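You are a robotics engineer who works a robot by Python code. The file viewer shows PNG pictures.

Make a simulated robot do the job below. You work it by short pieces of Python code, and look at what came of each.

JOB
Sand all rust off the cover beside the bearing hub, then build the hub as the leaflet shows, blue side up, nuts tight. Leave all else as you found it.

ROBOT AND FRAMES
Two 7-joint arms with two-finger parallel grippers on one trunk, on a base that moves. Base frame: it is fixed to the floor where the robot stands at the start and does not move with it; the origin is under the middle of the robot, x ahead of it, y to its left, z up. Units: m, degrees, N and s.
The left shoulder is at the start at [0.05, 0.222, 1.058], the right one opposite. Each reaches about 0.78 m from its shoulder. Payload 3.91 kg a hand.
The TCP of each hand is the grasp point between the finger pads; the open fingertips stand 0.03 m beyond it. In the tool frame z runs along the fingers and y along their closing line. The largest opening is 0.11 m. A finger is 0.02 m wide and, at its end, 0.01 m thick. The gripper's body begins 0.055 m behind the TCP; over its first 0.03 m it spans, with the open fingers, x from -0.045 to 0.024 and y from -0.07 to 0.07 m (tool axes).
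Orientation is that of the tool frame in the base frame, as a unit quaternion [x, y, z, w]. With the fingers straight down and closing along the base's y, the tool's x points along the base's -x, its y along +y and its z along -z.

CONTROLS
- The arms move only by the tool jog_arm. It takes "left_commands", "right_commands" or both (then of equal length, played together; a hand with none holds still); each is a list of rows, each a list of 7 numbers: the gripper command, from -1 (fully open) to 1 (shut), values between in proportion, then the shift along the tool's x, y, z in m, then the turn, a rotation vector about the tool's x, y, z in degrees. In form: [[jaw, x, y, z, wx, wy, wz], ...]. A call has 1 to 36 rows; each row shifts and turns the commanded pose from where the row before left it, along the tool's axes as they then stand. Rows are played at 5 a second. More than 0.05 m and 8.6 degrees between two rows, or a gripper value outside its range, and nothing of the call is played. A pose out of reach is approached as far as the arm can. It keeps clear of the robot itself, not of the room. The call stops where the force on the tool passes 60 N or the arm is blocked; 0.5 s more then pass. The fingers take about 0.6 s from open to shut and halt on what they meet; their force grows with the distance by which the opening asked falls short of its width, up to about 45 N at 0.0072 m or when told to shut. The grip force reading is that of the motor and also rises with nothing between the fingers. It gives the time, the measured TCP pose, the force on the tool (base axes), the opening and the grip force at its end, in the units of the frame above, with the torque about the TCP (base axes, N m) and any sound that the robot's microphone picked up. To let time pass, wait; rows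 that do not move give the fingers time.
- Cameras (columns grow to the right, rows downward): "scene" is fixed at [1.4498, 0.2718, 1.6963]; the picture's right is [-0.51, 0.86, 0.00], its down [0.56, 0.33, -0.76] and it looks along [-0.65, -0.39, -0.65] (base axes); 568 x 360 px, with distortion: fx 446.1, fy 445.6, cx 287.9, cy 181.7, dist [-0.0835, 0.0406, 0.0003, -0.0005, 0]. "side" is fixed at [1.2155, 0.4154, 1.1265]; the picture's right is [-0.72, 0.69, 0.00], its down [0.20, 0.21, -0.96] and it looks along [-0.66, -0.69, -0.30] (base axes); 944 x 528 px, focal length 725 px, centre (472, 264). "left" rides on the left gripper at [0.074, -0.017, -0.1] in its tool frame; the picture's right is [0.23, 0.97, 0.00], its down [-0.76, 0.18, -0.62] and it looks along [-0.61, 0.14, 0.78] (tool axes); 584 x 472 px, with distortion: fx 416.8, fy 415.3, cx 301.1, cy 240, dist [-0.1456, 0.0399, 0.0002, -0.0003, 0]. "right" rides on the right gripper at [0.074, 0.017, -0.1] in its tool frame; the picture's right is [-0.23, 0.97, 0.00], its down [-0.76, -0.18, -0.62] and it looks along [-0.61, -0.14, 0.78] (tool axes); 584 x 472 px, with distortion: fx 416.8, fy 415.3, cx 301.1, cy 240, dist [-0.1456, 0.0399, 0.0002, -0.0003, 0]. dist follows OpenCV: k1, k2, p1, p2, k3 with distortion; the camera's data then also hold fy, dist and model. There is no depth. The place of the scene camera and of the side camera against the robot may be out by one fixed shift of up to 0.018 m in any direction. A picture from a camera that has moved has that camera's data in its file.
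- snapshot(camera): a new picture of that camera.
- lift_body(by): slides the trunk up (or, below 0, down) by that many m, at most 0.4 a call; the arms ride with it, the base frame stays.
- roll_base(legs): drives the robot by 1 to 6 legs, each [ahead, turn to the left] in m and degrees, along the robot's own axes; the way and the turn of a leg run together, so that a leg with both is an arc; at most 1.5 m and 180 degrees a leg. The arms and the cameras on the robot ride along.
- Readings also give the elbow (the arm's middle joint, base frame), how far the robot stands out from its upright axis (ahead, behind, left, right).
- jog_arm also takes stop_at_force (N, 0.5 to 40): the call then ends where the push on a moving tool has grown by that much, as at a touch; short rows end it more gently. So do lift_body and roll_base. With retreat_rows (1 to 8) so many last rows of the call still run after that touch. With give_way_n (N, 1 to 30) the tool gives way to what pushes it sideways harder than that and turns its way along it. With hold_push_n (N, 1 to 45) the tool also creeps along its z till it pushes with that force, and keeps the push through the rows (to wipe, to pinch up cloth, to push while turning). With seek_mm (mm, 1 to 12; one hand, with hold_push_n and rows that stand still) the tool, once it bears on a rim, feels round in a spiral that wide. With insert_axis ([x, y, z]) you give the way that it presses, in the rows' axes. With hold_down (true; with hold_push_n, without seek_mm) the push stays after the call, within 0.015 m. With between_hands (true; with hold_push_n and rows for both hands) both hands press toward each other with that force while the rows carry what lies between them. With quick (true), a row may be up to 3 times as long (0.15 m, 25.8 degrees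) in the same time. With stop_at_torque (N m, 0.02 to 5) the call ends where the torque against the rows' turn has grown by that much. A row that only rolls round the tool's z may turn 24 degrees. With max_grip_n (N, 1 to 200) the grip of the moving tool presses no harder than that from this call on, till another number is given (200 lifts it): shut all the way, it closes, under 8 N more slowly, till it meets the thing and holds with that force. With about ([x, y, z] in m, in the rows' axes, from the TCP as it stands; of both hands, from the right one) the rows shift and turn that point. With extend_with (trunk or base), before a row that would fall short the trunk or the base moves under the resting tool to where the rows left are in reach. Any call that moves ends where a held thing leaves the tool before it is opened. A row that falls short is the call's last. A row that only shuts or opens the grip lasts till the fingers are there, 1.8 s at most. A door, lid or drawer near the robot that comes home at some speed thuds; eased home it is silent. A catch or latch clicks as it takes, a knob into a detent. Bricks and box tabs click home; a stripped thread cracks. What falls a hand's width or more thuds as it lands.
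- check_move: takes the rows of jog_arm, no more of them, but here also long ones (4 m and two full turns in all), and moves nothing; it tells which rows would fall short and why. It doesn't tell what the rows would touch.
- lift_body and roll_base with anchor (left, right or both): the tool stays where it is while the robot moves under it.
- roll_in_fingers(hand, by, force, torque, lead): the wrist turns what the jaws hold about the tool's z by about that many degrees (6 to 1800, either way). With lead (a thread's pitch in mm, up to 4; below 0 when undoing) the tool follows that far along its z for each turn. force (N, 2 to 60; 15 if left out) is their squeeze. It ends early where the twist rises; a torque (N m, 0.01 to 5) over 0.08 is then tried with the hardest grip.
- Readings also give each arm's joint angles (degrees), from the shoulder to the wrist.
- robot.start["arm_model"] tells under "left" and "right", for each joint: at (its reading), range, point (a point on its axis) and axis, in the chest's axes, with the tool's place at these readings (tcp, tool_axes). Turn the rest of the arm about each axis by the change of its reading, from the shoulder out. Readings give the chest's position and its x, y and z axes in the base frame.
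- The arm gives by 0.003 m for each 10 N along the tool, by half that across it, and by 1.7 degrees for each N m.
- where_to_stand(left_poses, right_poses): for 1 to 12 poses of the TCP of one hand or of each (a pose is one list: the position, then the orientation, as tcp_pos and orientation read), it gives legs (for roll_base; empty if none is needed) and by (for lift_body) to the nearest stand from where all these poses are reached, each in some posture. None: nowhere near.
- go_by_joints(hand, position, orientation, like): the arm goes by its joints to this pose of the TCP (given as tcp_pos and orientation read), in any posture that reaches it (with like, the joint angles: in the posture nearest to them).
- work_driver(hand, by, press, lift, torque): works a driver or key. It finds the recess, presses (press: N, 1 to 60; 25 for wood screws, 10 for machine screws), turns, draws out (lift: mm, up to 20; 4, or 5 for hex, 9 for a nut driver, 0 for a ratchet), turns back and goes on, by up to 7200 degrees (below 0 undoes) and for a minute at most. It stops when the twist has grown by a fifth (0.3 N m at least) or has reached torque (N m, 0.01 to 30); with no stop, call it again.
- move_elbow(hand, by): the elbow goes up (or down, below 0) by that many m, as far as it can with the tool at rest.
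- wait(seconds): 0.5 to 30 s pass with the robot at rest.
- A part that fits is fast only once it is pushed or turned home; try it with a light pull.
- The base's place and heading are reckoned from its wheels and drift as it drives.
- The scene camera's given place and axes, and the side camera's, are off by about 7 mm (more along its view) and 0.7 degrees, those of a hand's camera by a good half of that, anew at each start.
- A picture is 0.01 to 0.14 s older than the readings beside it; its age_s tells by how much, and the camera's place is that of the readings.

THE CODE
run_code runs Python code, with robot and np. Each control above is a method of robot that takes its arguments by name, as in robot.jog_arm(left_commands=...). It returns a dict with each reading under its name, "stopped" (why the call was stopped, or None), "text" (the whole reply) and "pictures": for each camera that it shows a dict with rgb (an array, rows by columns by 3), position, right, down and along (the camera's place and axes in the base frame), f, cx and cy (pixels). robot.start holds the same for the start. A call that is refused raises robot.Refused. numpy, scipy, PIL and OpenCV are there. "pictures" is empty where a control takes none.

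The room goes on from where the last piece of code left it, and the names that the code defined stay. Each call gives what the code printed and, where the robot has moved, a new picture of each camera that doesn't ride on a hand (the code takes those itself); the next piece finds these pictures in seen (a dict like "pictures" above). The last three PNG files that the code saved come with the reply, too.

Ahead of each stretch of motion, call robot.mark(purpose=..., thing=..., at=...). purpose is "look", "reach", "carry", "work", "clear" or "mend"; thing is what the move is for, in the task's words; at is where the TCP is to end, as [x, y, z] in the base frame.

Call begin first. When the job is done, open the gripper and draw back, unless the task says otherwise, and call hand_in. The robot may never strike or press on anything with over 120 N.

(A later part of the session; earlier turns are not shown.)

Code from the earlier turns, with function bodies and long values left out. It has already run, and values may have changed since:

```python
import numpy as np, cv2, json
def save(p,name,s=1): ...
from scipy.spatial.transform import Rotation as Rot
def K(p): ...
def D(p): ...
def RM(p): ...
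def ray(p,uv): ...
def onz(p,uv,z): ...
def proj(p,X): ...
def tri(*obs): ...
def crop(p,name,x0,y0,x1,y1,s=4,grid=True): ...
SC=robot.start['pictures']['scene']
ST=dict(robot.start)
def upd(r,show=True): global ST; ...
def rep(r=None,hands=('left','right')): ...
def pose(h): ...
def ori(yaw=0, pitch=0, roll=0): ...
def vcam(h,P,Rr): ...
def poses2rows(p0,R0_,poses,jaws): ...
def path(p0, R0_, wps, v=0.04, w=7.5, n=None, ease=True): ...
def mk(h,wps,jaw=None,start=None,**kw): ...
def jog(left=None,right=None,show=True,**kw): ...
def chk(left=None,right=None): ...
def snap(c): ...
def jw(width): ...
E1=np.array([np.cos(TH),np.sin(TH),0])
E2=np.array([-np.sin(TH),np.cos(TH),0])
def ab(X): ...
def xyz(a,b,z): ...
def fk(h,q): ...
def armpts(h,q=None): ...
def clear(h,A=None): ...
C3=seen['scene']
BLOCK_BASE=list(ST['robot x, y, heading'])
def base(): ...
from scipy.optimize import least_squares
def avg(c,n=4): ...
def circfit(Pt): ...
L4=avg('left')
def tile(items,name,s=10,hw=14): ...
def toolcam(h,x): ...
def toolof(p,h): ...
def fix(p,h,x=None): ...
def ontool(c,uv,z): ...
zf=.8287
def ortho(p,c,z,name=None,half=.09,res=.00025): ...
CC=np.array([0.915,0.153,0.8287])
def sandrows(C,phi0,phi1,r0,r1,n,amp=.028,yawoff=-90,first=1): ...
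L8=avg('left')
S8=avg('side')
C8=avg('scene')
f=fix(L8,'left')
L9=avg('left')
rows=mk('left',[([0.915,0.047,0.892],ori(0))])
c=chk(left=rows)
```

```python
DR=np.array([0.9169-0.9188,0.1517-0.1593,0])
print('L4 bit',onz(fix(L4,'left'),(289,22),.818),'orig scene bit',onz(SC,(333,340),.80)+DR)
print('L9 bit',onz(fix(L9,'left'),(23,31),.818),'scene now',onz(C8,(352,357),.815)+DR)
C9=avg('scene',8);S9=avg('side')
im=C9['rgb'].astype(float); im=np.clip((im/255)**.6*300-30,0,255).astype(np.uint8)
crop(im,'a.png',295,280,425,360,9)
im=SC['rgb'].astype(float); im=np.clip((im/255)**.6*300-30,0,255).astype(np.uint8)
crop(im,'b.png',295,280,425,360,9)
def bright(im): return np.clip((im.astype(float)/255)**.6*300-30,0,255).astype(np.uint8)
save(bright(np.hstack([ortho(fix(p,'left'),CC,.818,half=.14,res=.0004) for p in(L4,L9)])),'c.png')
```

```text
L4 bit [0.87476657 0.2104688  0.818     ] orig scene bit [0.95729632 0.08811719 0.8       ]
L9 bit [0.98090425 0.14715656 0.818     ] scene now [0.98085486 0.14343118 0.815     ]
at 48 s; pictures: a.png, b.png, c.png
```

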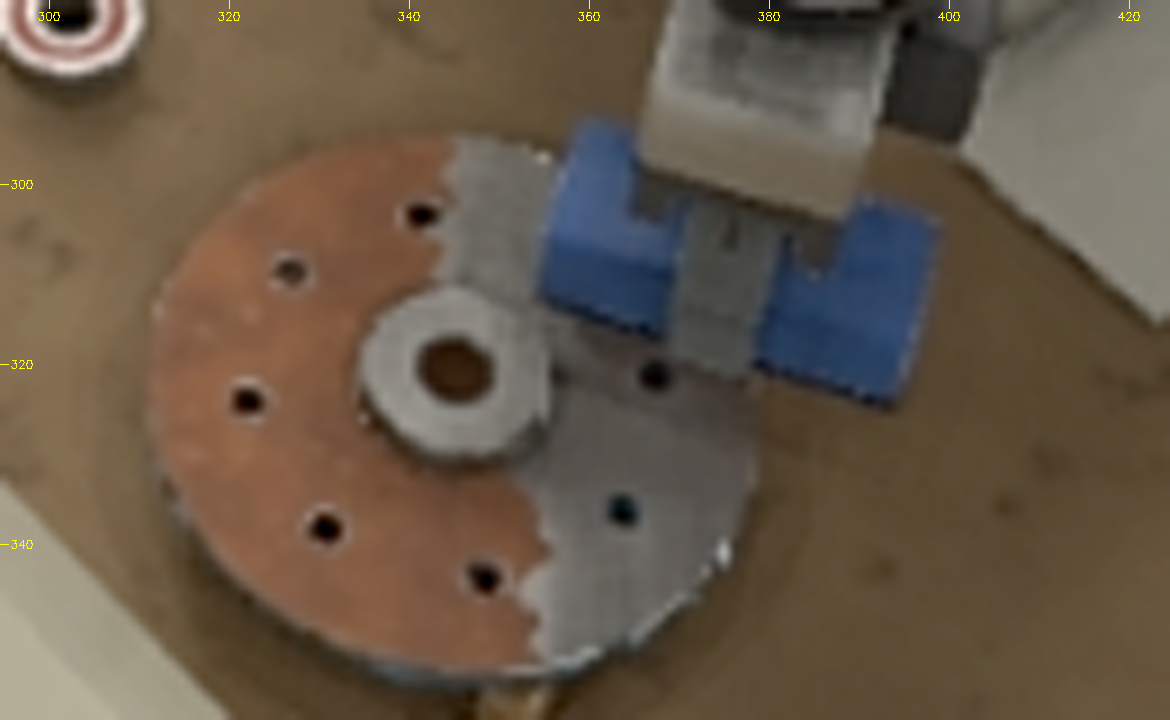

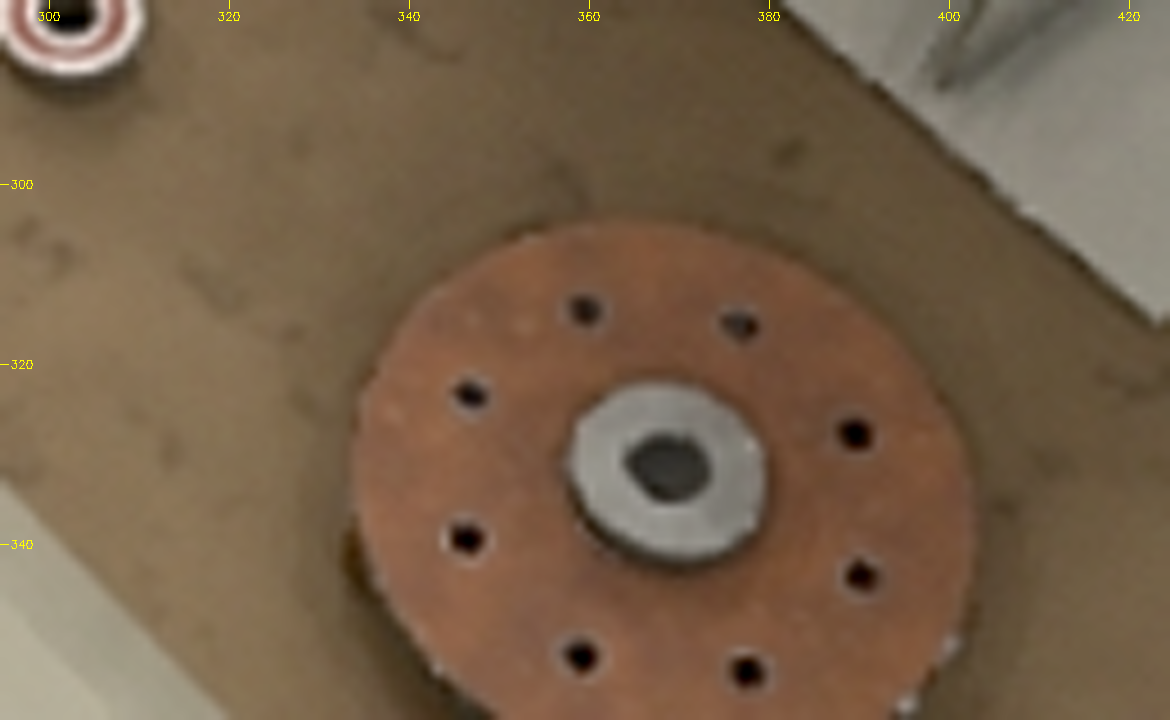

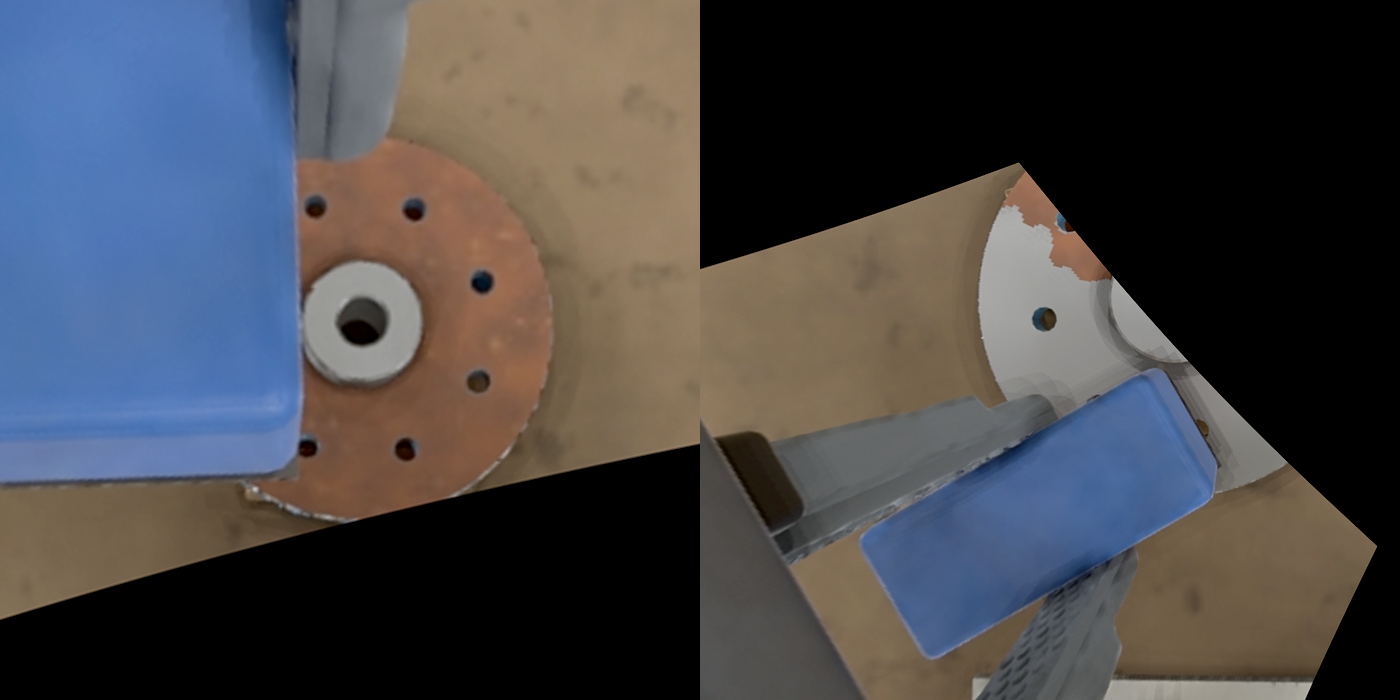

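```python
rows=mk('left',[([0.908,0.062,0.888],ori(4)),([0.915,0.050,0.8725],ori(0))],w=8)
jog(left=rows); print(clear('left'),[ab(x) for x in armpts('left')[[1,3,5]]])
L10=avg('left'); save(L10,'a.png',2); ortho(fix(L10,'left'),[.9153,.0995],zf,'b.png')
```

```text
t 50.9 stopped: None
  left [0.9152, 0.0494, 0.8739] [-0.001, 1.0, 0.001, -0.001] F [0.4, 0.2, -0.7] T [0.0, 0.02, 0.0] w 0.0388 g 44.9 J [79.4, -3.9, -113.5, 36.2, -77.6, 68.3, -121.8] elb [0.7595, 0.2679, 1.165]
  extra {"left joints allow a turn about the tool's z of": [50.0, -300.0]}
[0.11, 0.102, 0.234] [array([0.3285, 0.5432, 1.2298]), array([0.6188, 0.5149, 1.1675]), array([0.843 , 0.3652, 1.0641])]
at 51 s; pictures: scene, side, a.png, b.png
```

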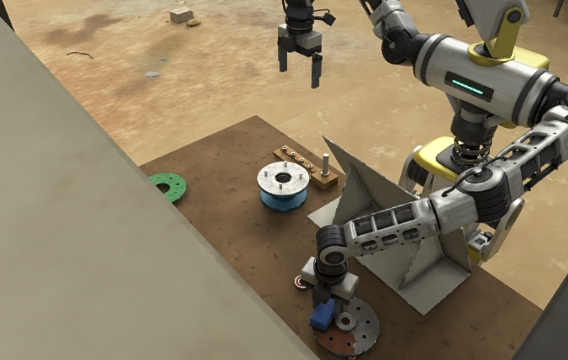

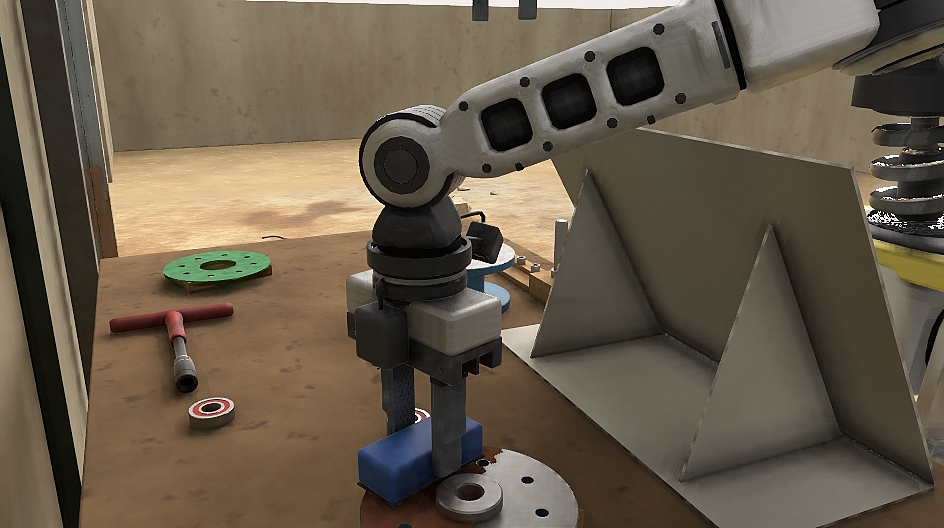

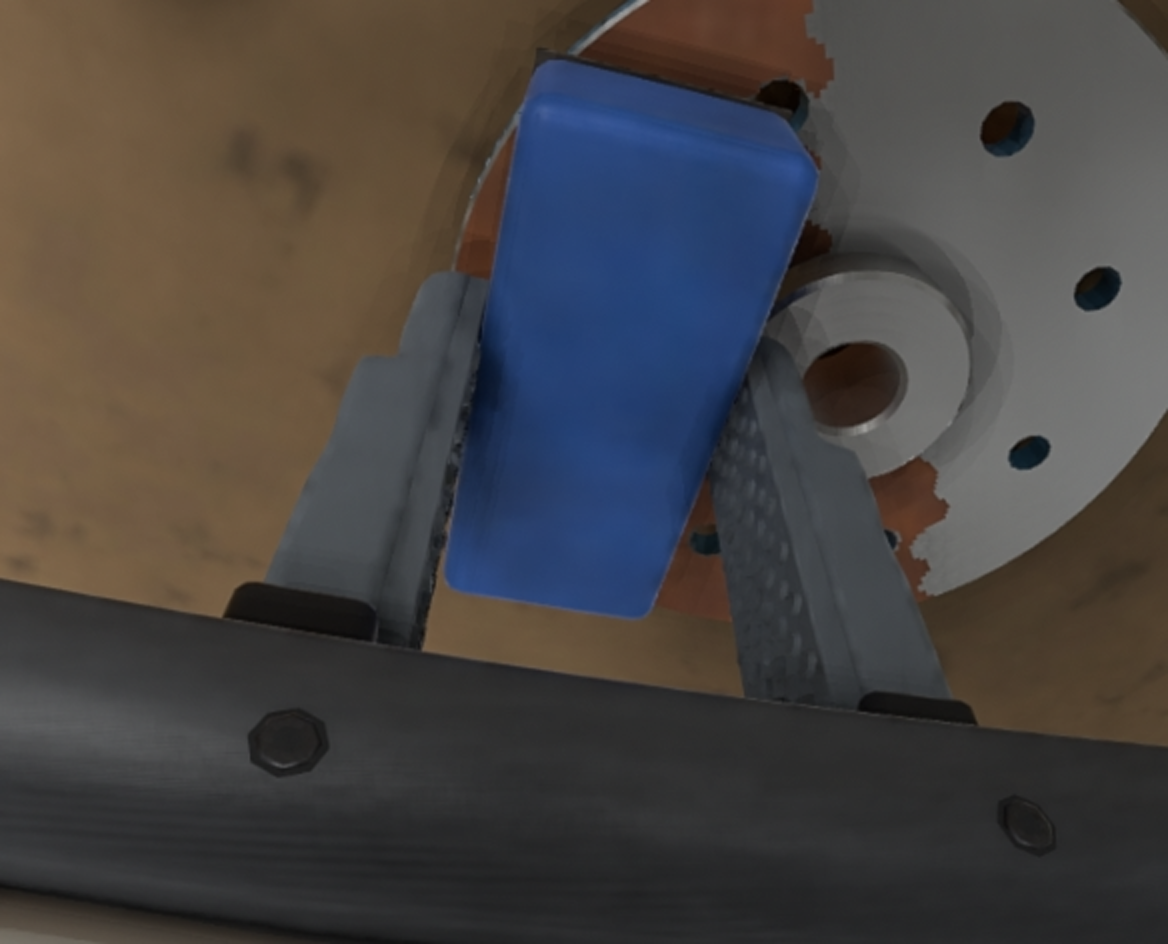

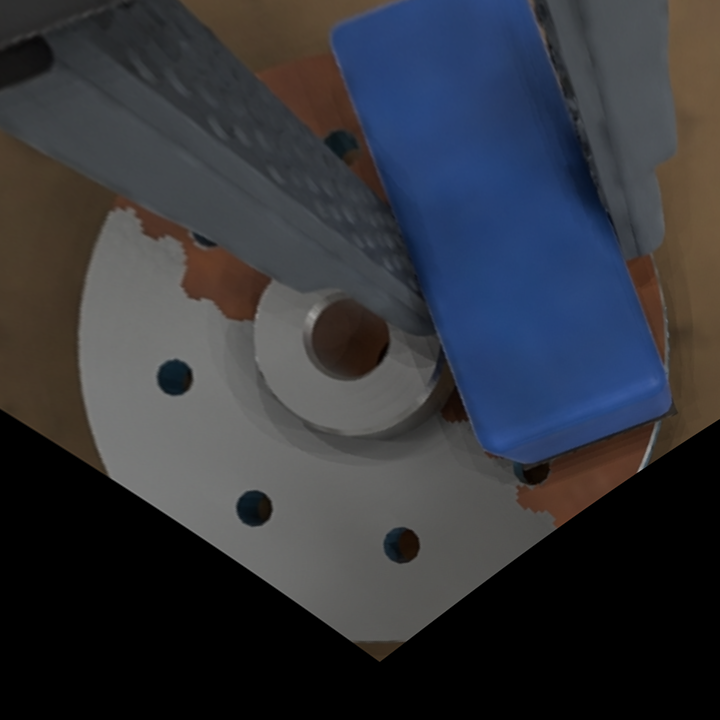

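```python
rows=[[1,0,0.003,0.0035,0,0,0],[1,0,0.006,0,0,0,0]]+[[1,0,0.0105,0,0,0,0]]*5
jog(left=rows); print(clear('left'))
L11=avg('left'); ortho(fix(L11,'left'),CC,zf,'b.png')
crop(bright(avg('scene')['rgb']),'a.png',295,280,425,360,9)
```

```text
t 52.7 stopped: None
  left [0.9158, 0.1095, 0.871] [0.001, 1.0, -0.003, -0.001] F [-0.2, -2.3, -3.7] T [-0.15, -0.01, 0.01] w 0.0388 g 44.8 J [82.8, 10.1, -115.3, 56.4, -80.5, 63.9, -116.1] elb [0.7848, 0.3371, 1.1828]
  extra {"left joints allow a turn about the tool's z of": [50.0, -290.0]}
[0.155, 0.12, 0.212]
at 53 s; pictures: scene, side, b.png, a.png
```

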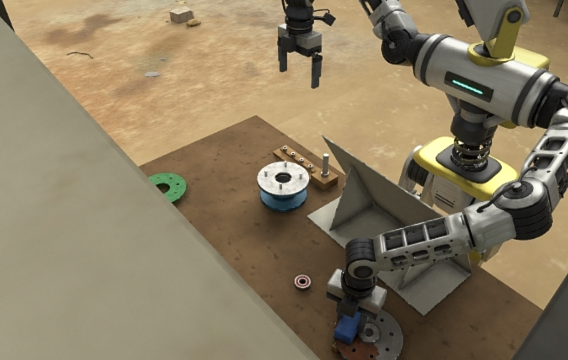

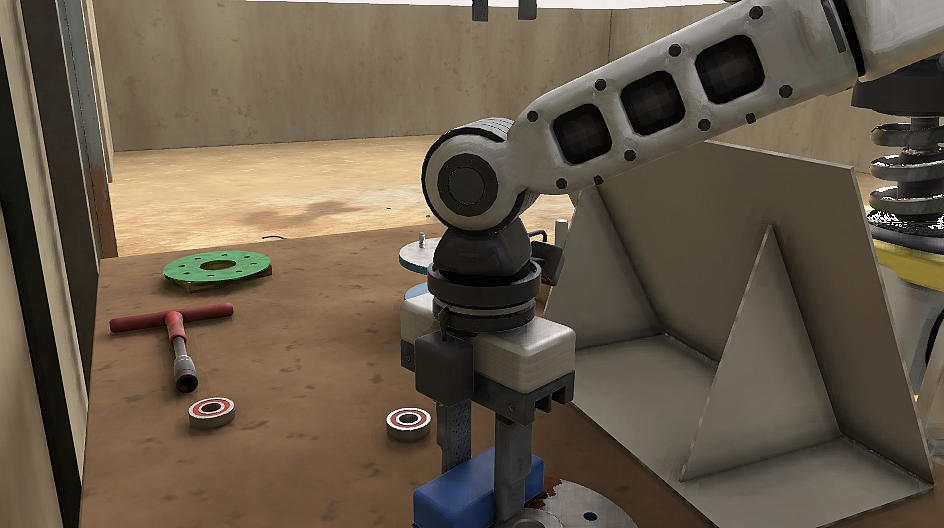

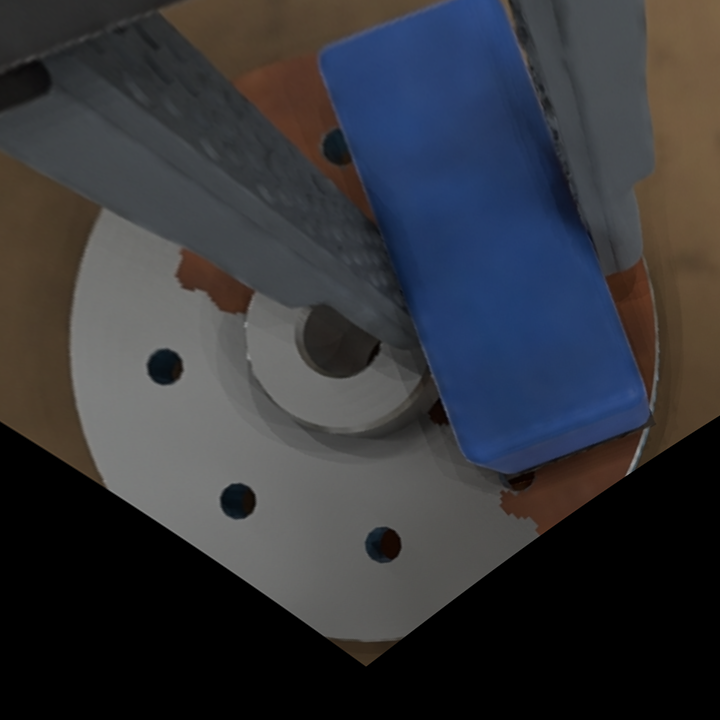

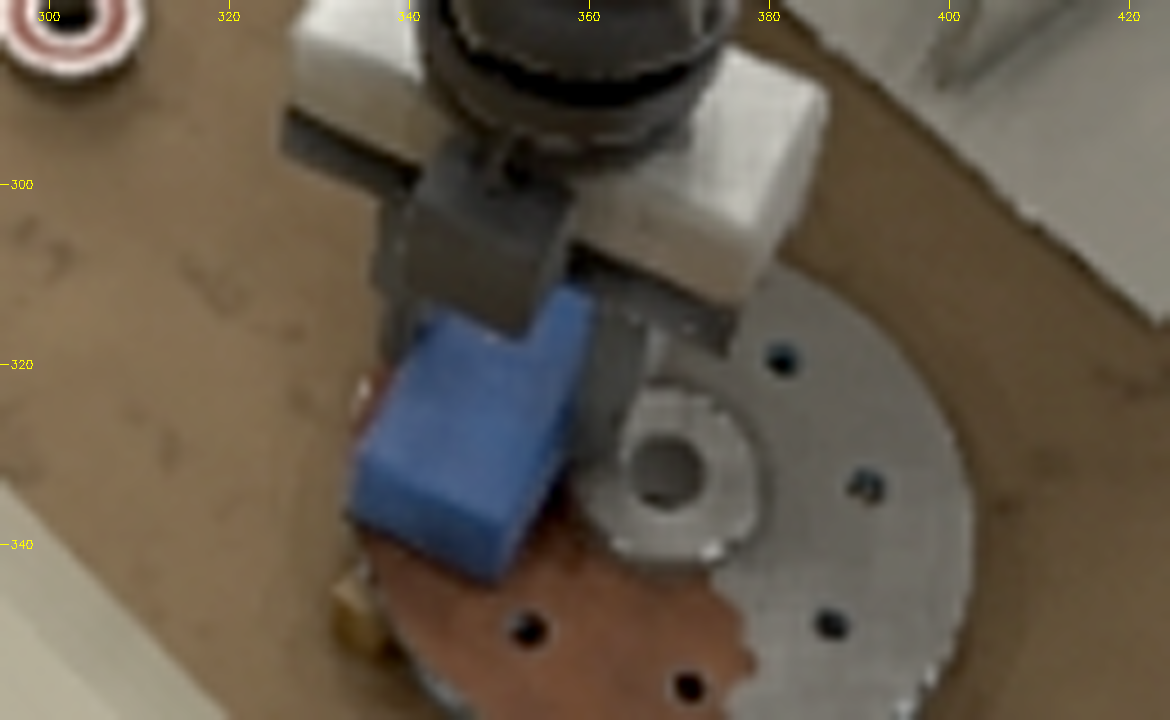

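```python
def findcover(p,C,z=None,show=None,h='left'):
    z=zf if z is None else z
    im=ortho(fix(p,h),C,z,show); g=cv2.GaussianBlur(im.astype(np.float32).max(2),(0,0),1.5)
    bg=cv2.morphologyEx(g,cv2.MORPH_CLOSE,cv2.getStructuringElement(cv2.MORPH_ELLIPSE,(49,49)))
    m=((g<0.72*bg)&(bg>30)).astype(np.uint8); n,lab,st,ce=cv2.connectedComponentsWithStats(m)
    H=[]
    for i in range(1,n):
        w,hh,ar=st[i,2],st[i,3],st[i,4]
        if 28<=w<=42 and 28<=hh<=42 and ar>.6*w*hh:
            x,y=st[i,0]+(w-1)/2,st[i,1]+(hh-1)/2
            H.append(np.array([C[0],C[1],0])+(.09-y*.00025)*E1+(.09-x*.00025)*E2)
    H=np.array(H)
    if len(H)<2: print('few holes',H); return None
    s=least_squares(lambda c:np.linalg.norm(H[:,:2]-c,axis=1)-.0506,np.array(C[:2]),loss='soft_l1',f_scale=.001)
    an=np.degrees(np.arctan2(*(H[:,:2]-s.x).T[::-1]))
    print('centre',s.x.round(4),'n',len(H),'res',(s.fun*1000).round(1),'angles mod45',(an%45).round(1))
    return s.x
c=findcover(L11,CC)
CC=np.array([0.918,0.1515,zf])
robot.mark(purpose='work',thing='sand the rust off the cover',at=[0.885,0.12,0.869])
rows=[[1,0,-.0025,0,0,0,0],[1,0,0,0,0,0,0],[1,0,0,0,0,0,0]]
P,Rr=pose('left'); ST['left_tcp_pos']=list(P+[0,-.0025,0])
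rows+=sandrows(CC,290.4,240,.0448,.0448,20,amp=.026,yawoff=-270,first=1)
r=jog(left=rows,hold_push_n=6); print(clear('left'))
L12=avg('left'); c=findcover(L12,CC,show='b.png')
```

```text
centre [0.918  0.1502] n 4 res [-0.6  0.1 -0.  -0.5] angles mod45 [33.2 30.7 30.1 29.3]
t 57.8 stopped: None
  left [0.8826, 0.1252, 0.8689] [0.424, 0.906, -0.002, 0.001] F [-2.9, 2.0, 5.6] T [-0.03, 0.01, 0.03] w 0.0388 g 44.8 J [83.3, 16.1, -114.2, 70.2, -87.3, 63.1, -157.0] elb [0.7878, 0.3669, 1.1866]
  extra {"left joints allow a turn about the tool's z of": [10.0, -330.0]}
[0.178, 0.113, 0.175]
centre [0.9172 0.1494] n 5 res [37.2 -1.2 -0.5 -0.   0.1] angles mod45 [15.6 30.6 31.5 31.1 30. ]
at 58 s; pictures: scene, side, b.png
```

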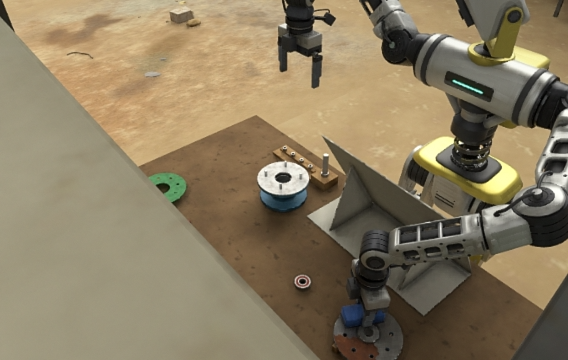

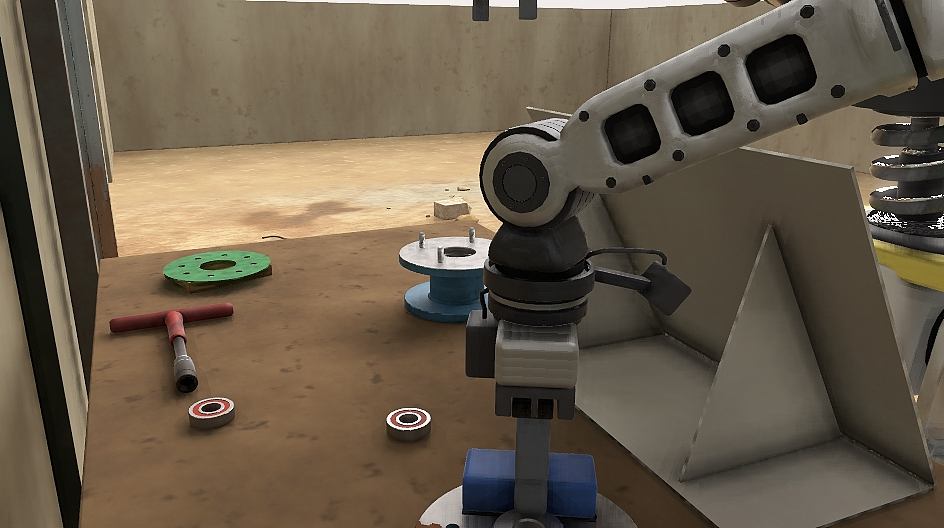

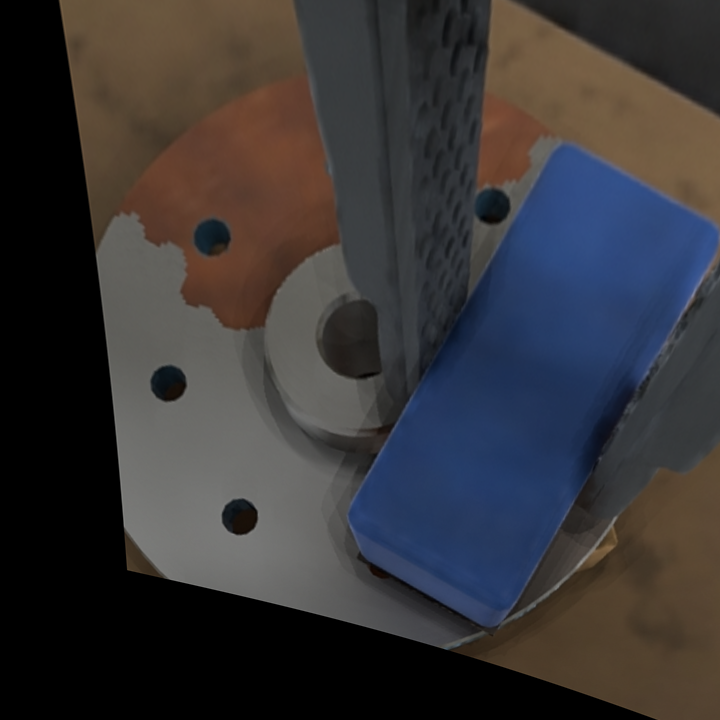

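```python
CC=np.array([0.9175,0.1503,zf])
rows=sandrows(CC,240,355,.0448,.0448,36,amp=.026,yawoff=-270,first=1)
r=jog(left=rows,hold_push_n=6); print(clear('left'))
L13=avg('left'); c=findcover(L13,CC,show='b.png')
```

```text
t 65.4 stopped: None
  left [0.9592, 0.1275, 0.8695] [-0.531, 0.847, -0.001, 0.001] F [-1.6, -4.2, 5.5] T [0.11, 0.0, 0.03] w 0.0388 g 44.9 J [78.8, 8.2, -109.3, 41.9, -82.0, 67.8, -63.5] elb [0.7752, 0.3276, 1.1662]
  extra {"left joints allow a turn about the tool's z of": [110.0, -240.0]}
[0.135, 0.116, 0.245]
centre [0.9204 0.1455] n 4 res [-0.4  0.3 -0.3  0.1] angles mod45 [36.2 37.7 39.3 38.6]
at 65 s; pictures: scene, side, b.png
```

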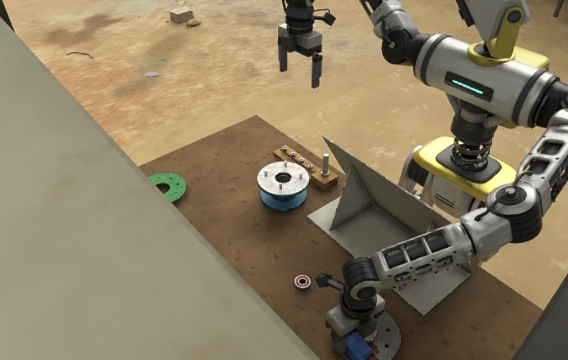

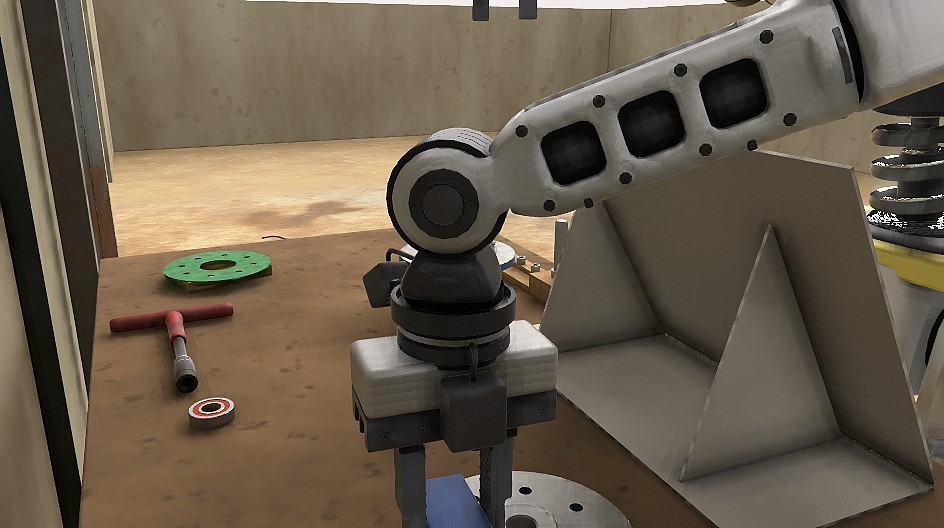

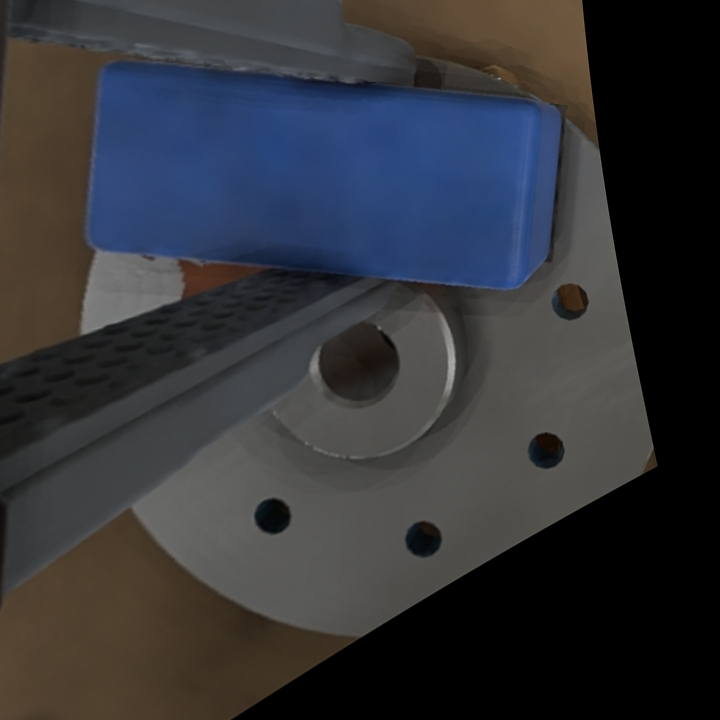

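```python
CC=np.array([0.9203,0.1465,zf])
rows=sandrows(CC,355,455,.0452,.0452,32,amp=.026,yawoff=-270,first=1)
r=jog(left=rows,hold_push_n=6); print(clear('left'))
L14=avg('left'); c=findcover(L14,CC,show='b.png')
```

```text
t 72.2 stopped: None
  left [0.9331, 0.1926, 0.8701] [0.991, -0.136, 0.0, -0.001] F [3.0, -0.1, 5.7] T [0.05, 0.13, 0.03] w 0.0388 g 44.8 J [82.1, 24.4, -111.8, 66.4, -86.6, 64.2, 45.4] elb [0.7913, 0.4096, 1.1861]
  extra {"left joints allow a turn about the tool's z of": [210.0, -130.0]}
[0.203, 0.143, 0.2]
centre [0.9173 0.1488] n 4 res [-0.3  0.2  0.  -0.2] angles mod45 [36.8 37.6 38.5 39. ]
at 72 s; pictures: scene, side, b.png
```

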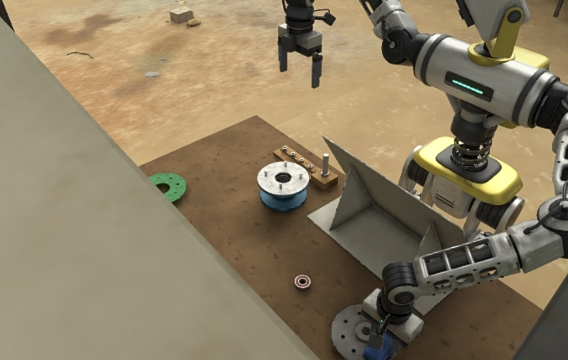

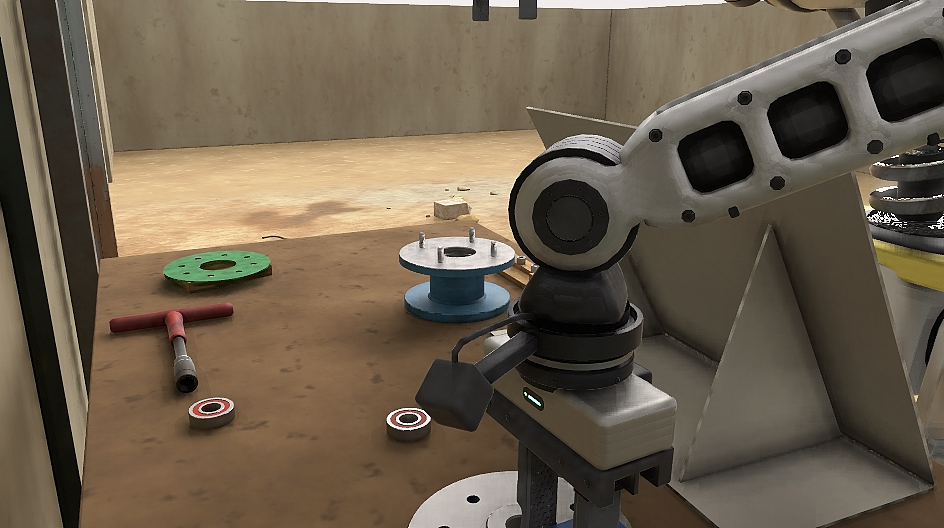

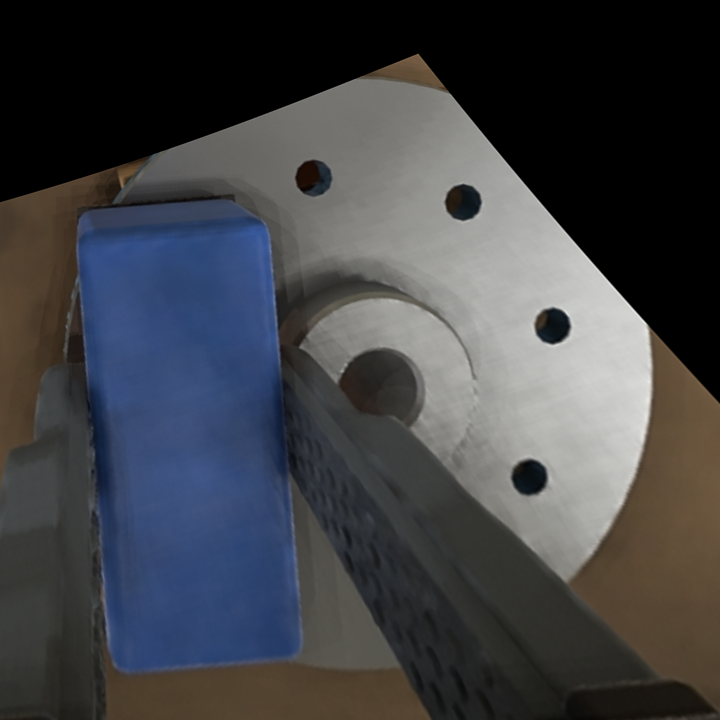

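```python
robot.mark(purpose='clear',thing='cover',at=[0.93,0.225,0.95])
jog(left=mk('left',[([0.933,0.195,0.895],ori(164.4)),([0.935,0.222,0.95],ori(150))],v=0.03))
L15=avg('left',6); c=findcover(L15,CC,show='b.png'); save(L15,'a.png',2)
crop(bright(avg('scene',8)['rgb']),'c.png',315,290,425,360,10)
```

```text
t 73.6 stopped: None
  left [0.9322, 0.2243, 0.9469] [0.967, -0.256, -0.002, 0.0] F [0.0, -0.3, -0.6] T [0.01, 0.01, -0.01] w 0.0388 g 44.8 J [91.0, 33.8, -109.7, 78.5, -84.9, 71.5, 32.4] elb [0.7888, 0.4574, 1.2264]
  extra {"left joints allow a turn about the tool's z of": [200.0, -140.0]}
centre [0.9174 0.1486] n 4 res [-1.3 -0.4 -0.3 -0.4] angles mod45 [37.5 38.2 38.2 38.8]
at 74 s; pictures: scene, side, b.png, a.png, c.png
```

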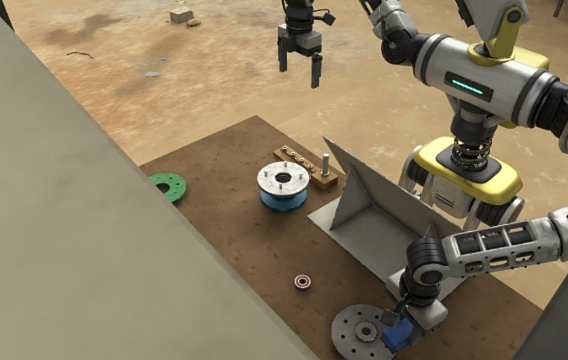

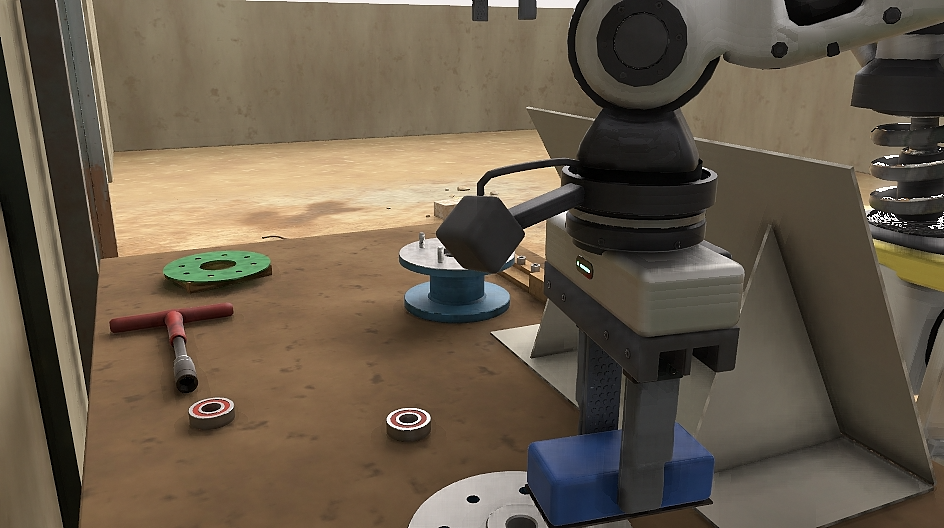

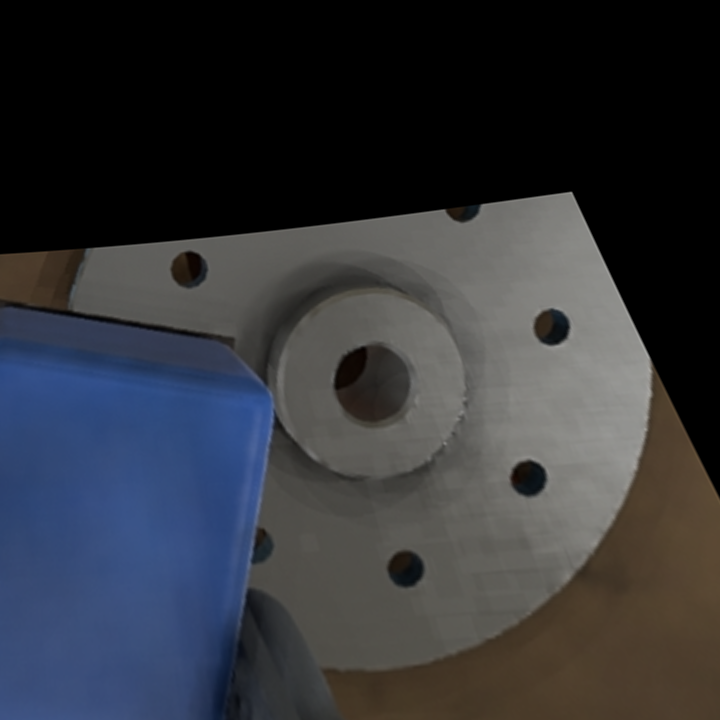

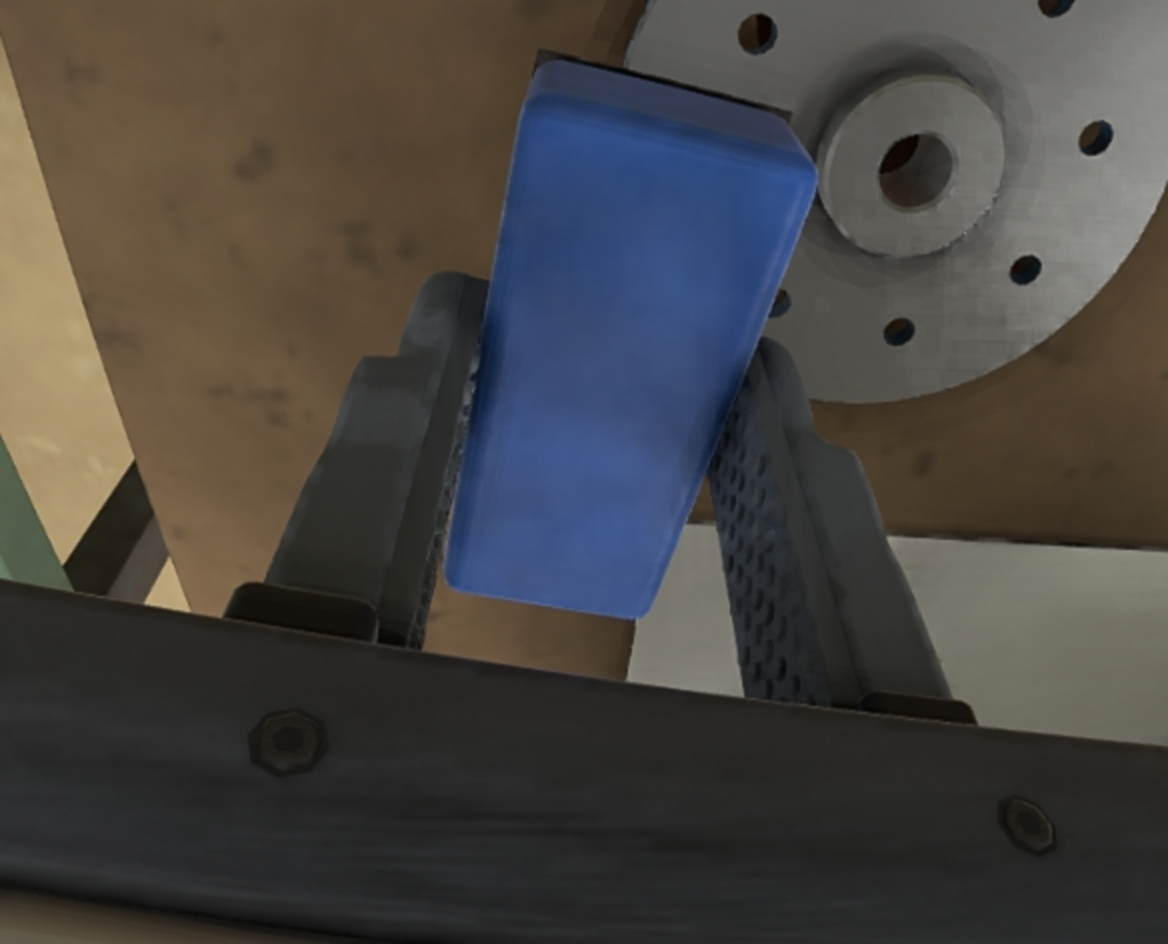

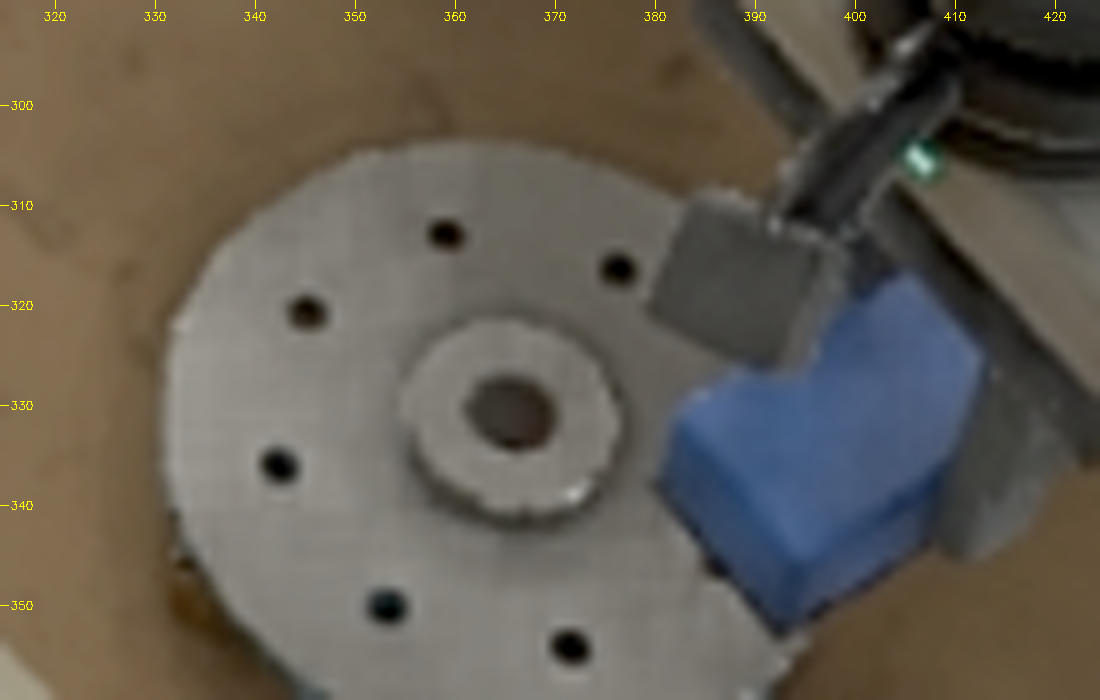

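```python
C15=avg('scene',6); S15=avg('side',3)
crop(C15,'a.png',395,130,545,290,7); crop(C3,'b.png',340,70,440,200,8); crop(S15,'c.png',840,180,944,500,3)
```

```text
at 74 s; pictures: a.png, b.png, c.png
```

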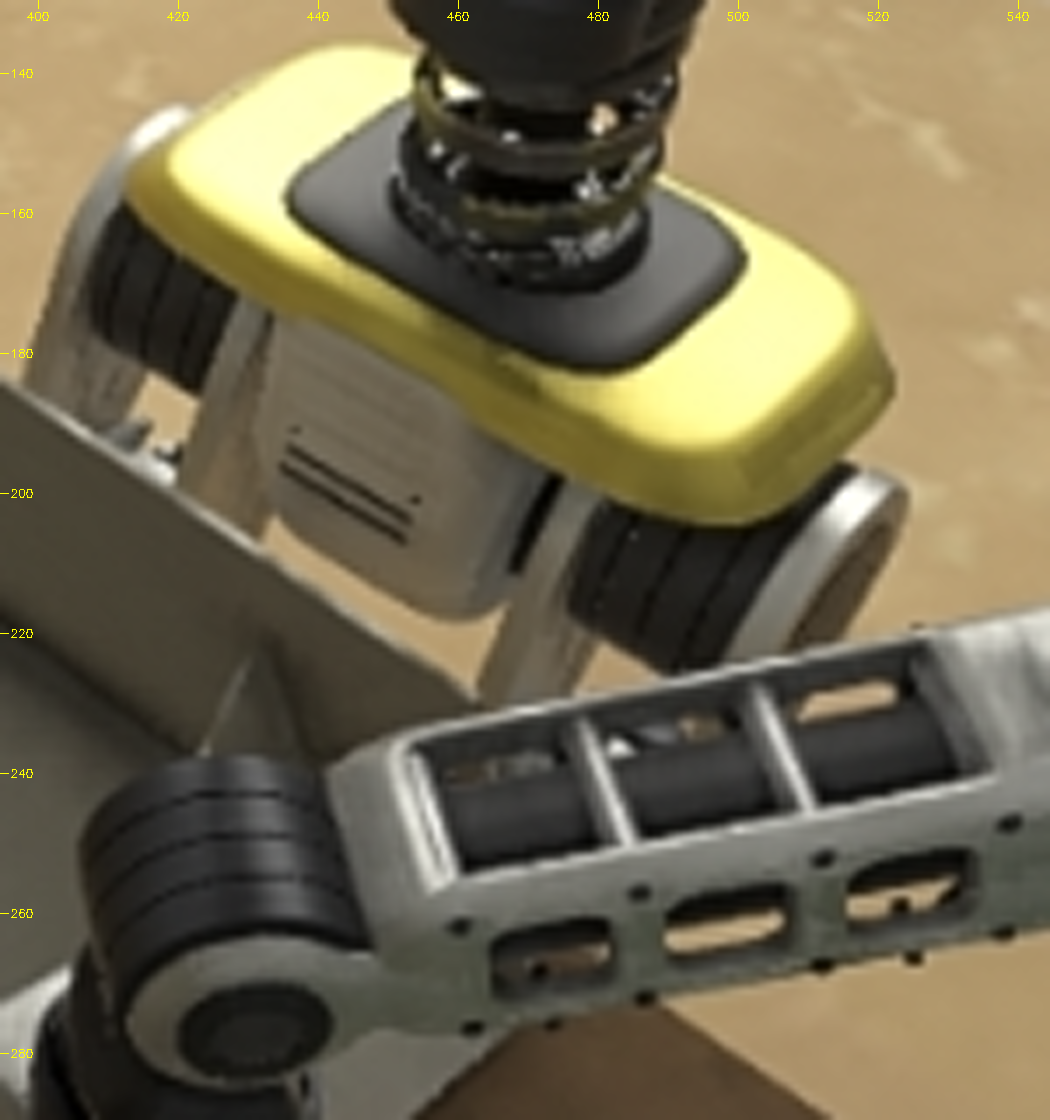

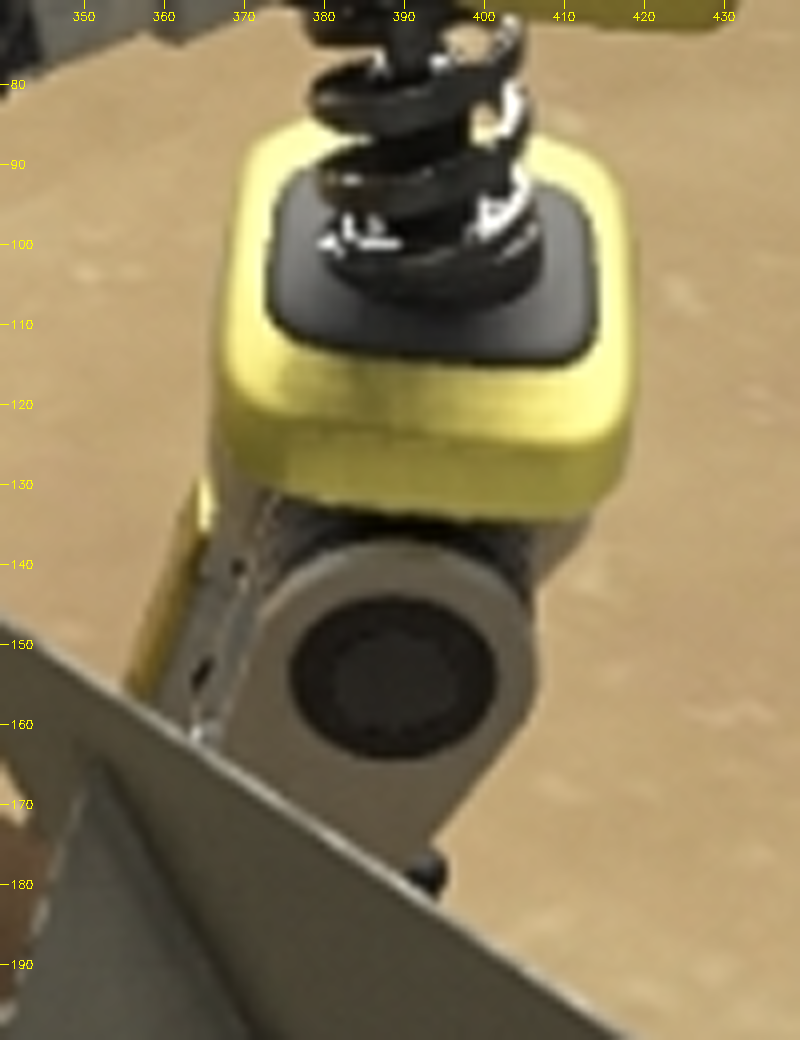

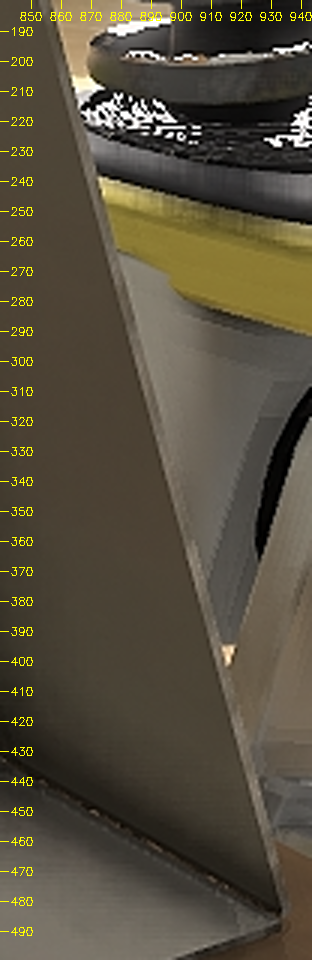

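```python
def inrobot(p,xyh,dz=0):
    Rz=Rot.from_euler('z',-xyh[2],degrees=True).as_matrix(); q=dict(p)
    q['position']=Rz@(np.array(p['position'])+np.array([-.002,-.007,.006])-np.array([xyh[0],xyh[1],dz]))
    for k in('right','down','along'): q[k]=Rz@np.array(p[k])
    return q
A_=inrobot(C3,BLOCK_BASE);B_=inrobot(C15,ST['robot x, y, heading'])
print('spring base',tri((A_,(393.5,100)),(B_,(469,160))))
print('hip cap',tri((A_,(388.5,154.5)),(B_,(513,219))))
def ony(p,uv,y):
    d=ray(p,uv);o=p['position']; return (o+d*(y-o[1])/d[1]).round(3)
print('pelvis front',ony(A_,(367,115),.12),'thigh plate top/bottom',ony(A_,(363.5,130),-.11),ony(A_,(355,155),-.11),'left side plate',ony(A_,(367,160),.17))
print('low',ony(B_,(484,243),.11),ony(inrobot(seen['scene'],ST['robot x, y, heading']),(478,255),.11))
def onx(p,uv,x):
    d=ray(p,uv);o=p['position']; return (o+d*(x-o[0])/d[0]).round(3)
S0=inrobot(SC,[0,0,0]); print('start: thigh top',ony(S0,(445,168),.11),'bottom',ony(S0,(438,197),.11),'knee',ony(S0,(432,207),.11),'hip',ony(S0,(470,142),.175))
```

```text
spring base (array([-0.02  , -0.0052,  0.9505]), [array([ 0.5, -0.7]), array([-0.1,  1. ])])
hip cap (array([-0.0244,  0.1631,  0.8448]), [array([ 0.2, -0.2]), array([-0. ,  0.3])])
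pelvis front [0.061 0.12  0.954] thigh plate top/bottom [ 0.069 -0.11   0.745] [ 0.09  -0.11   0.622] left side plate [0.041 0.17  0.816]
low [-0.05   0.11   0.684] [-0.042  0.11   0.634]
start: thigh top [0.025 0.11  0.658] bottom [-0.026  0.11   0.469] knee [0.08  0.11  0.499] hip [0.131 0.175 0.866]
at 74 s; pictures: none, as the robot has not moved
```

```python
robot.mark(purpose='carry',thing='sanding block back to its place',at=[0.476,-0.511,0.841])
jog(left=mk('left',[([0.915,0.225,1.02],ori(75))],v=0.04,w=8.2)); 
L16=avg('left',6); c=findcover(L16,CC,show='b.png'); save(L16,'a.png',2); print(clear('left'))
```

```text
t 76.3 stopped: None
  left [0.9147, 0.2241, 1.0197] [-0.606, 0.796, -0.001, 0.0] F [-0.2, -0.2, -1.1] T [0.02, 0.01, 0.03] w 0.0388 g 45.0 J [97.4, 37.5, -105.0, 86.6, -83.4, 79.8, -39.2] elb [0.7833, 0.4735, 1.2564]
  extra {"left joints allow a turn about the tool's z of": [130.0, -210.0]}
few holes [[0.92532317 0.19837773 0.        ]]
[0.279, 0.216, 0.174]
at 76 s; pictures: scene, side, b.png, a.png
```

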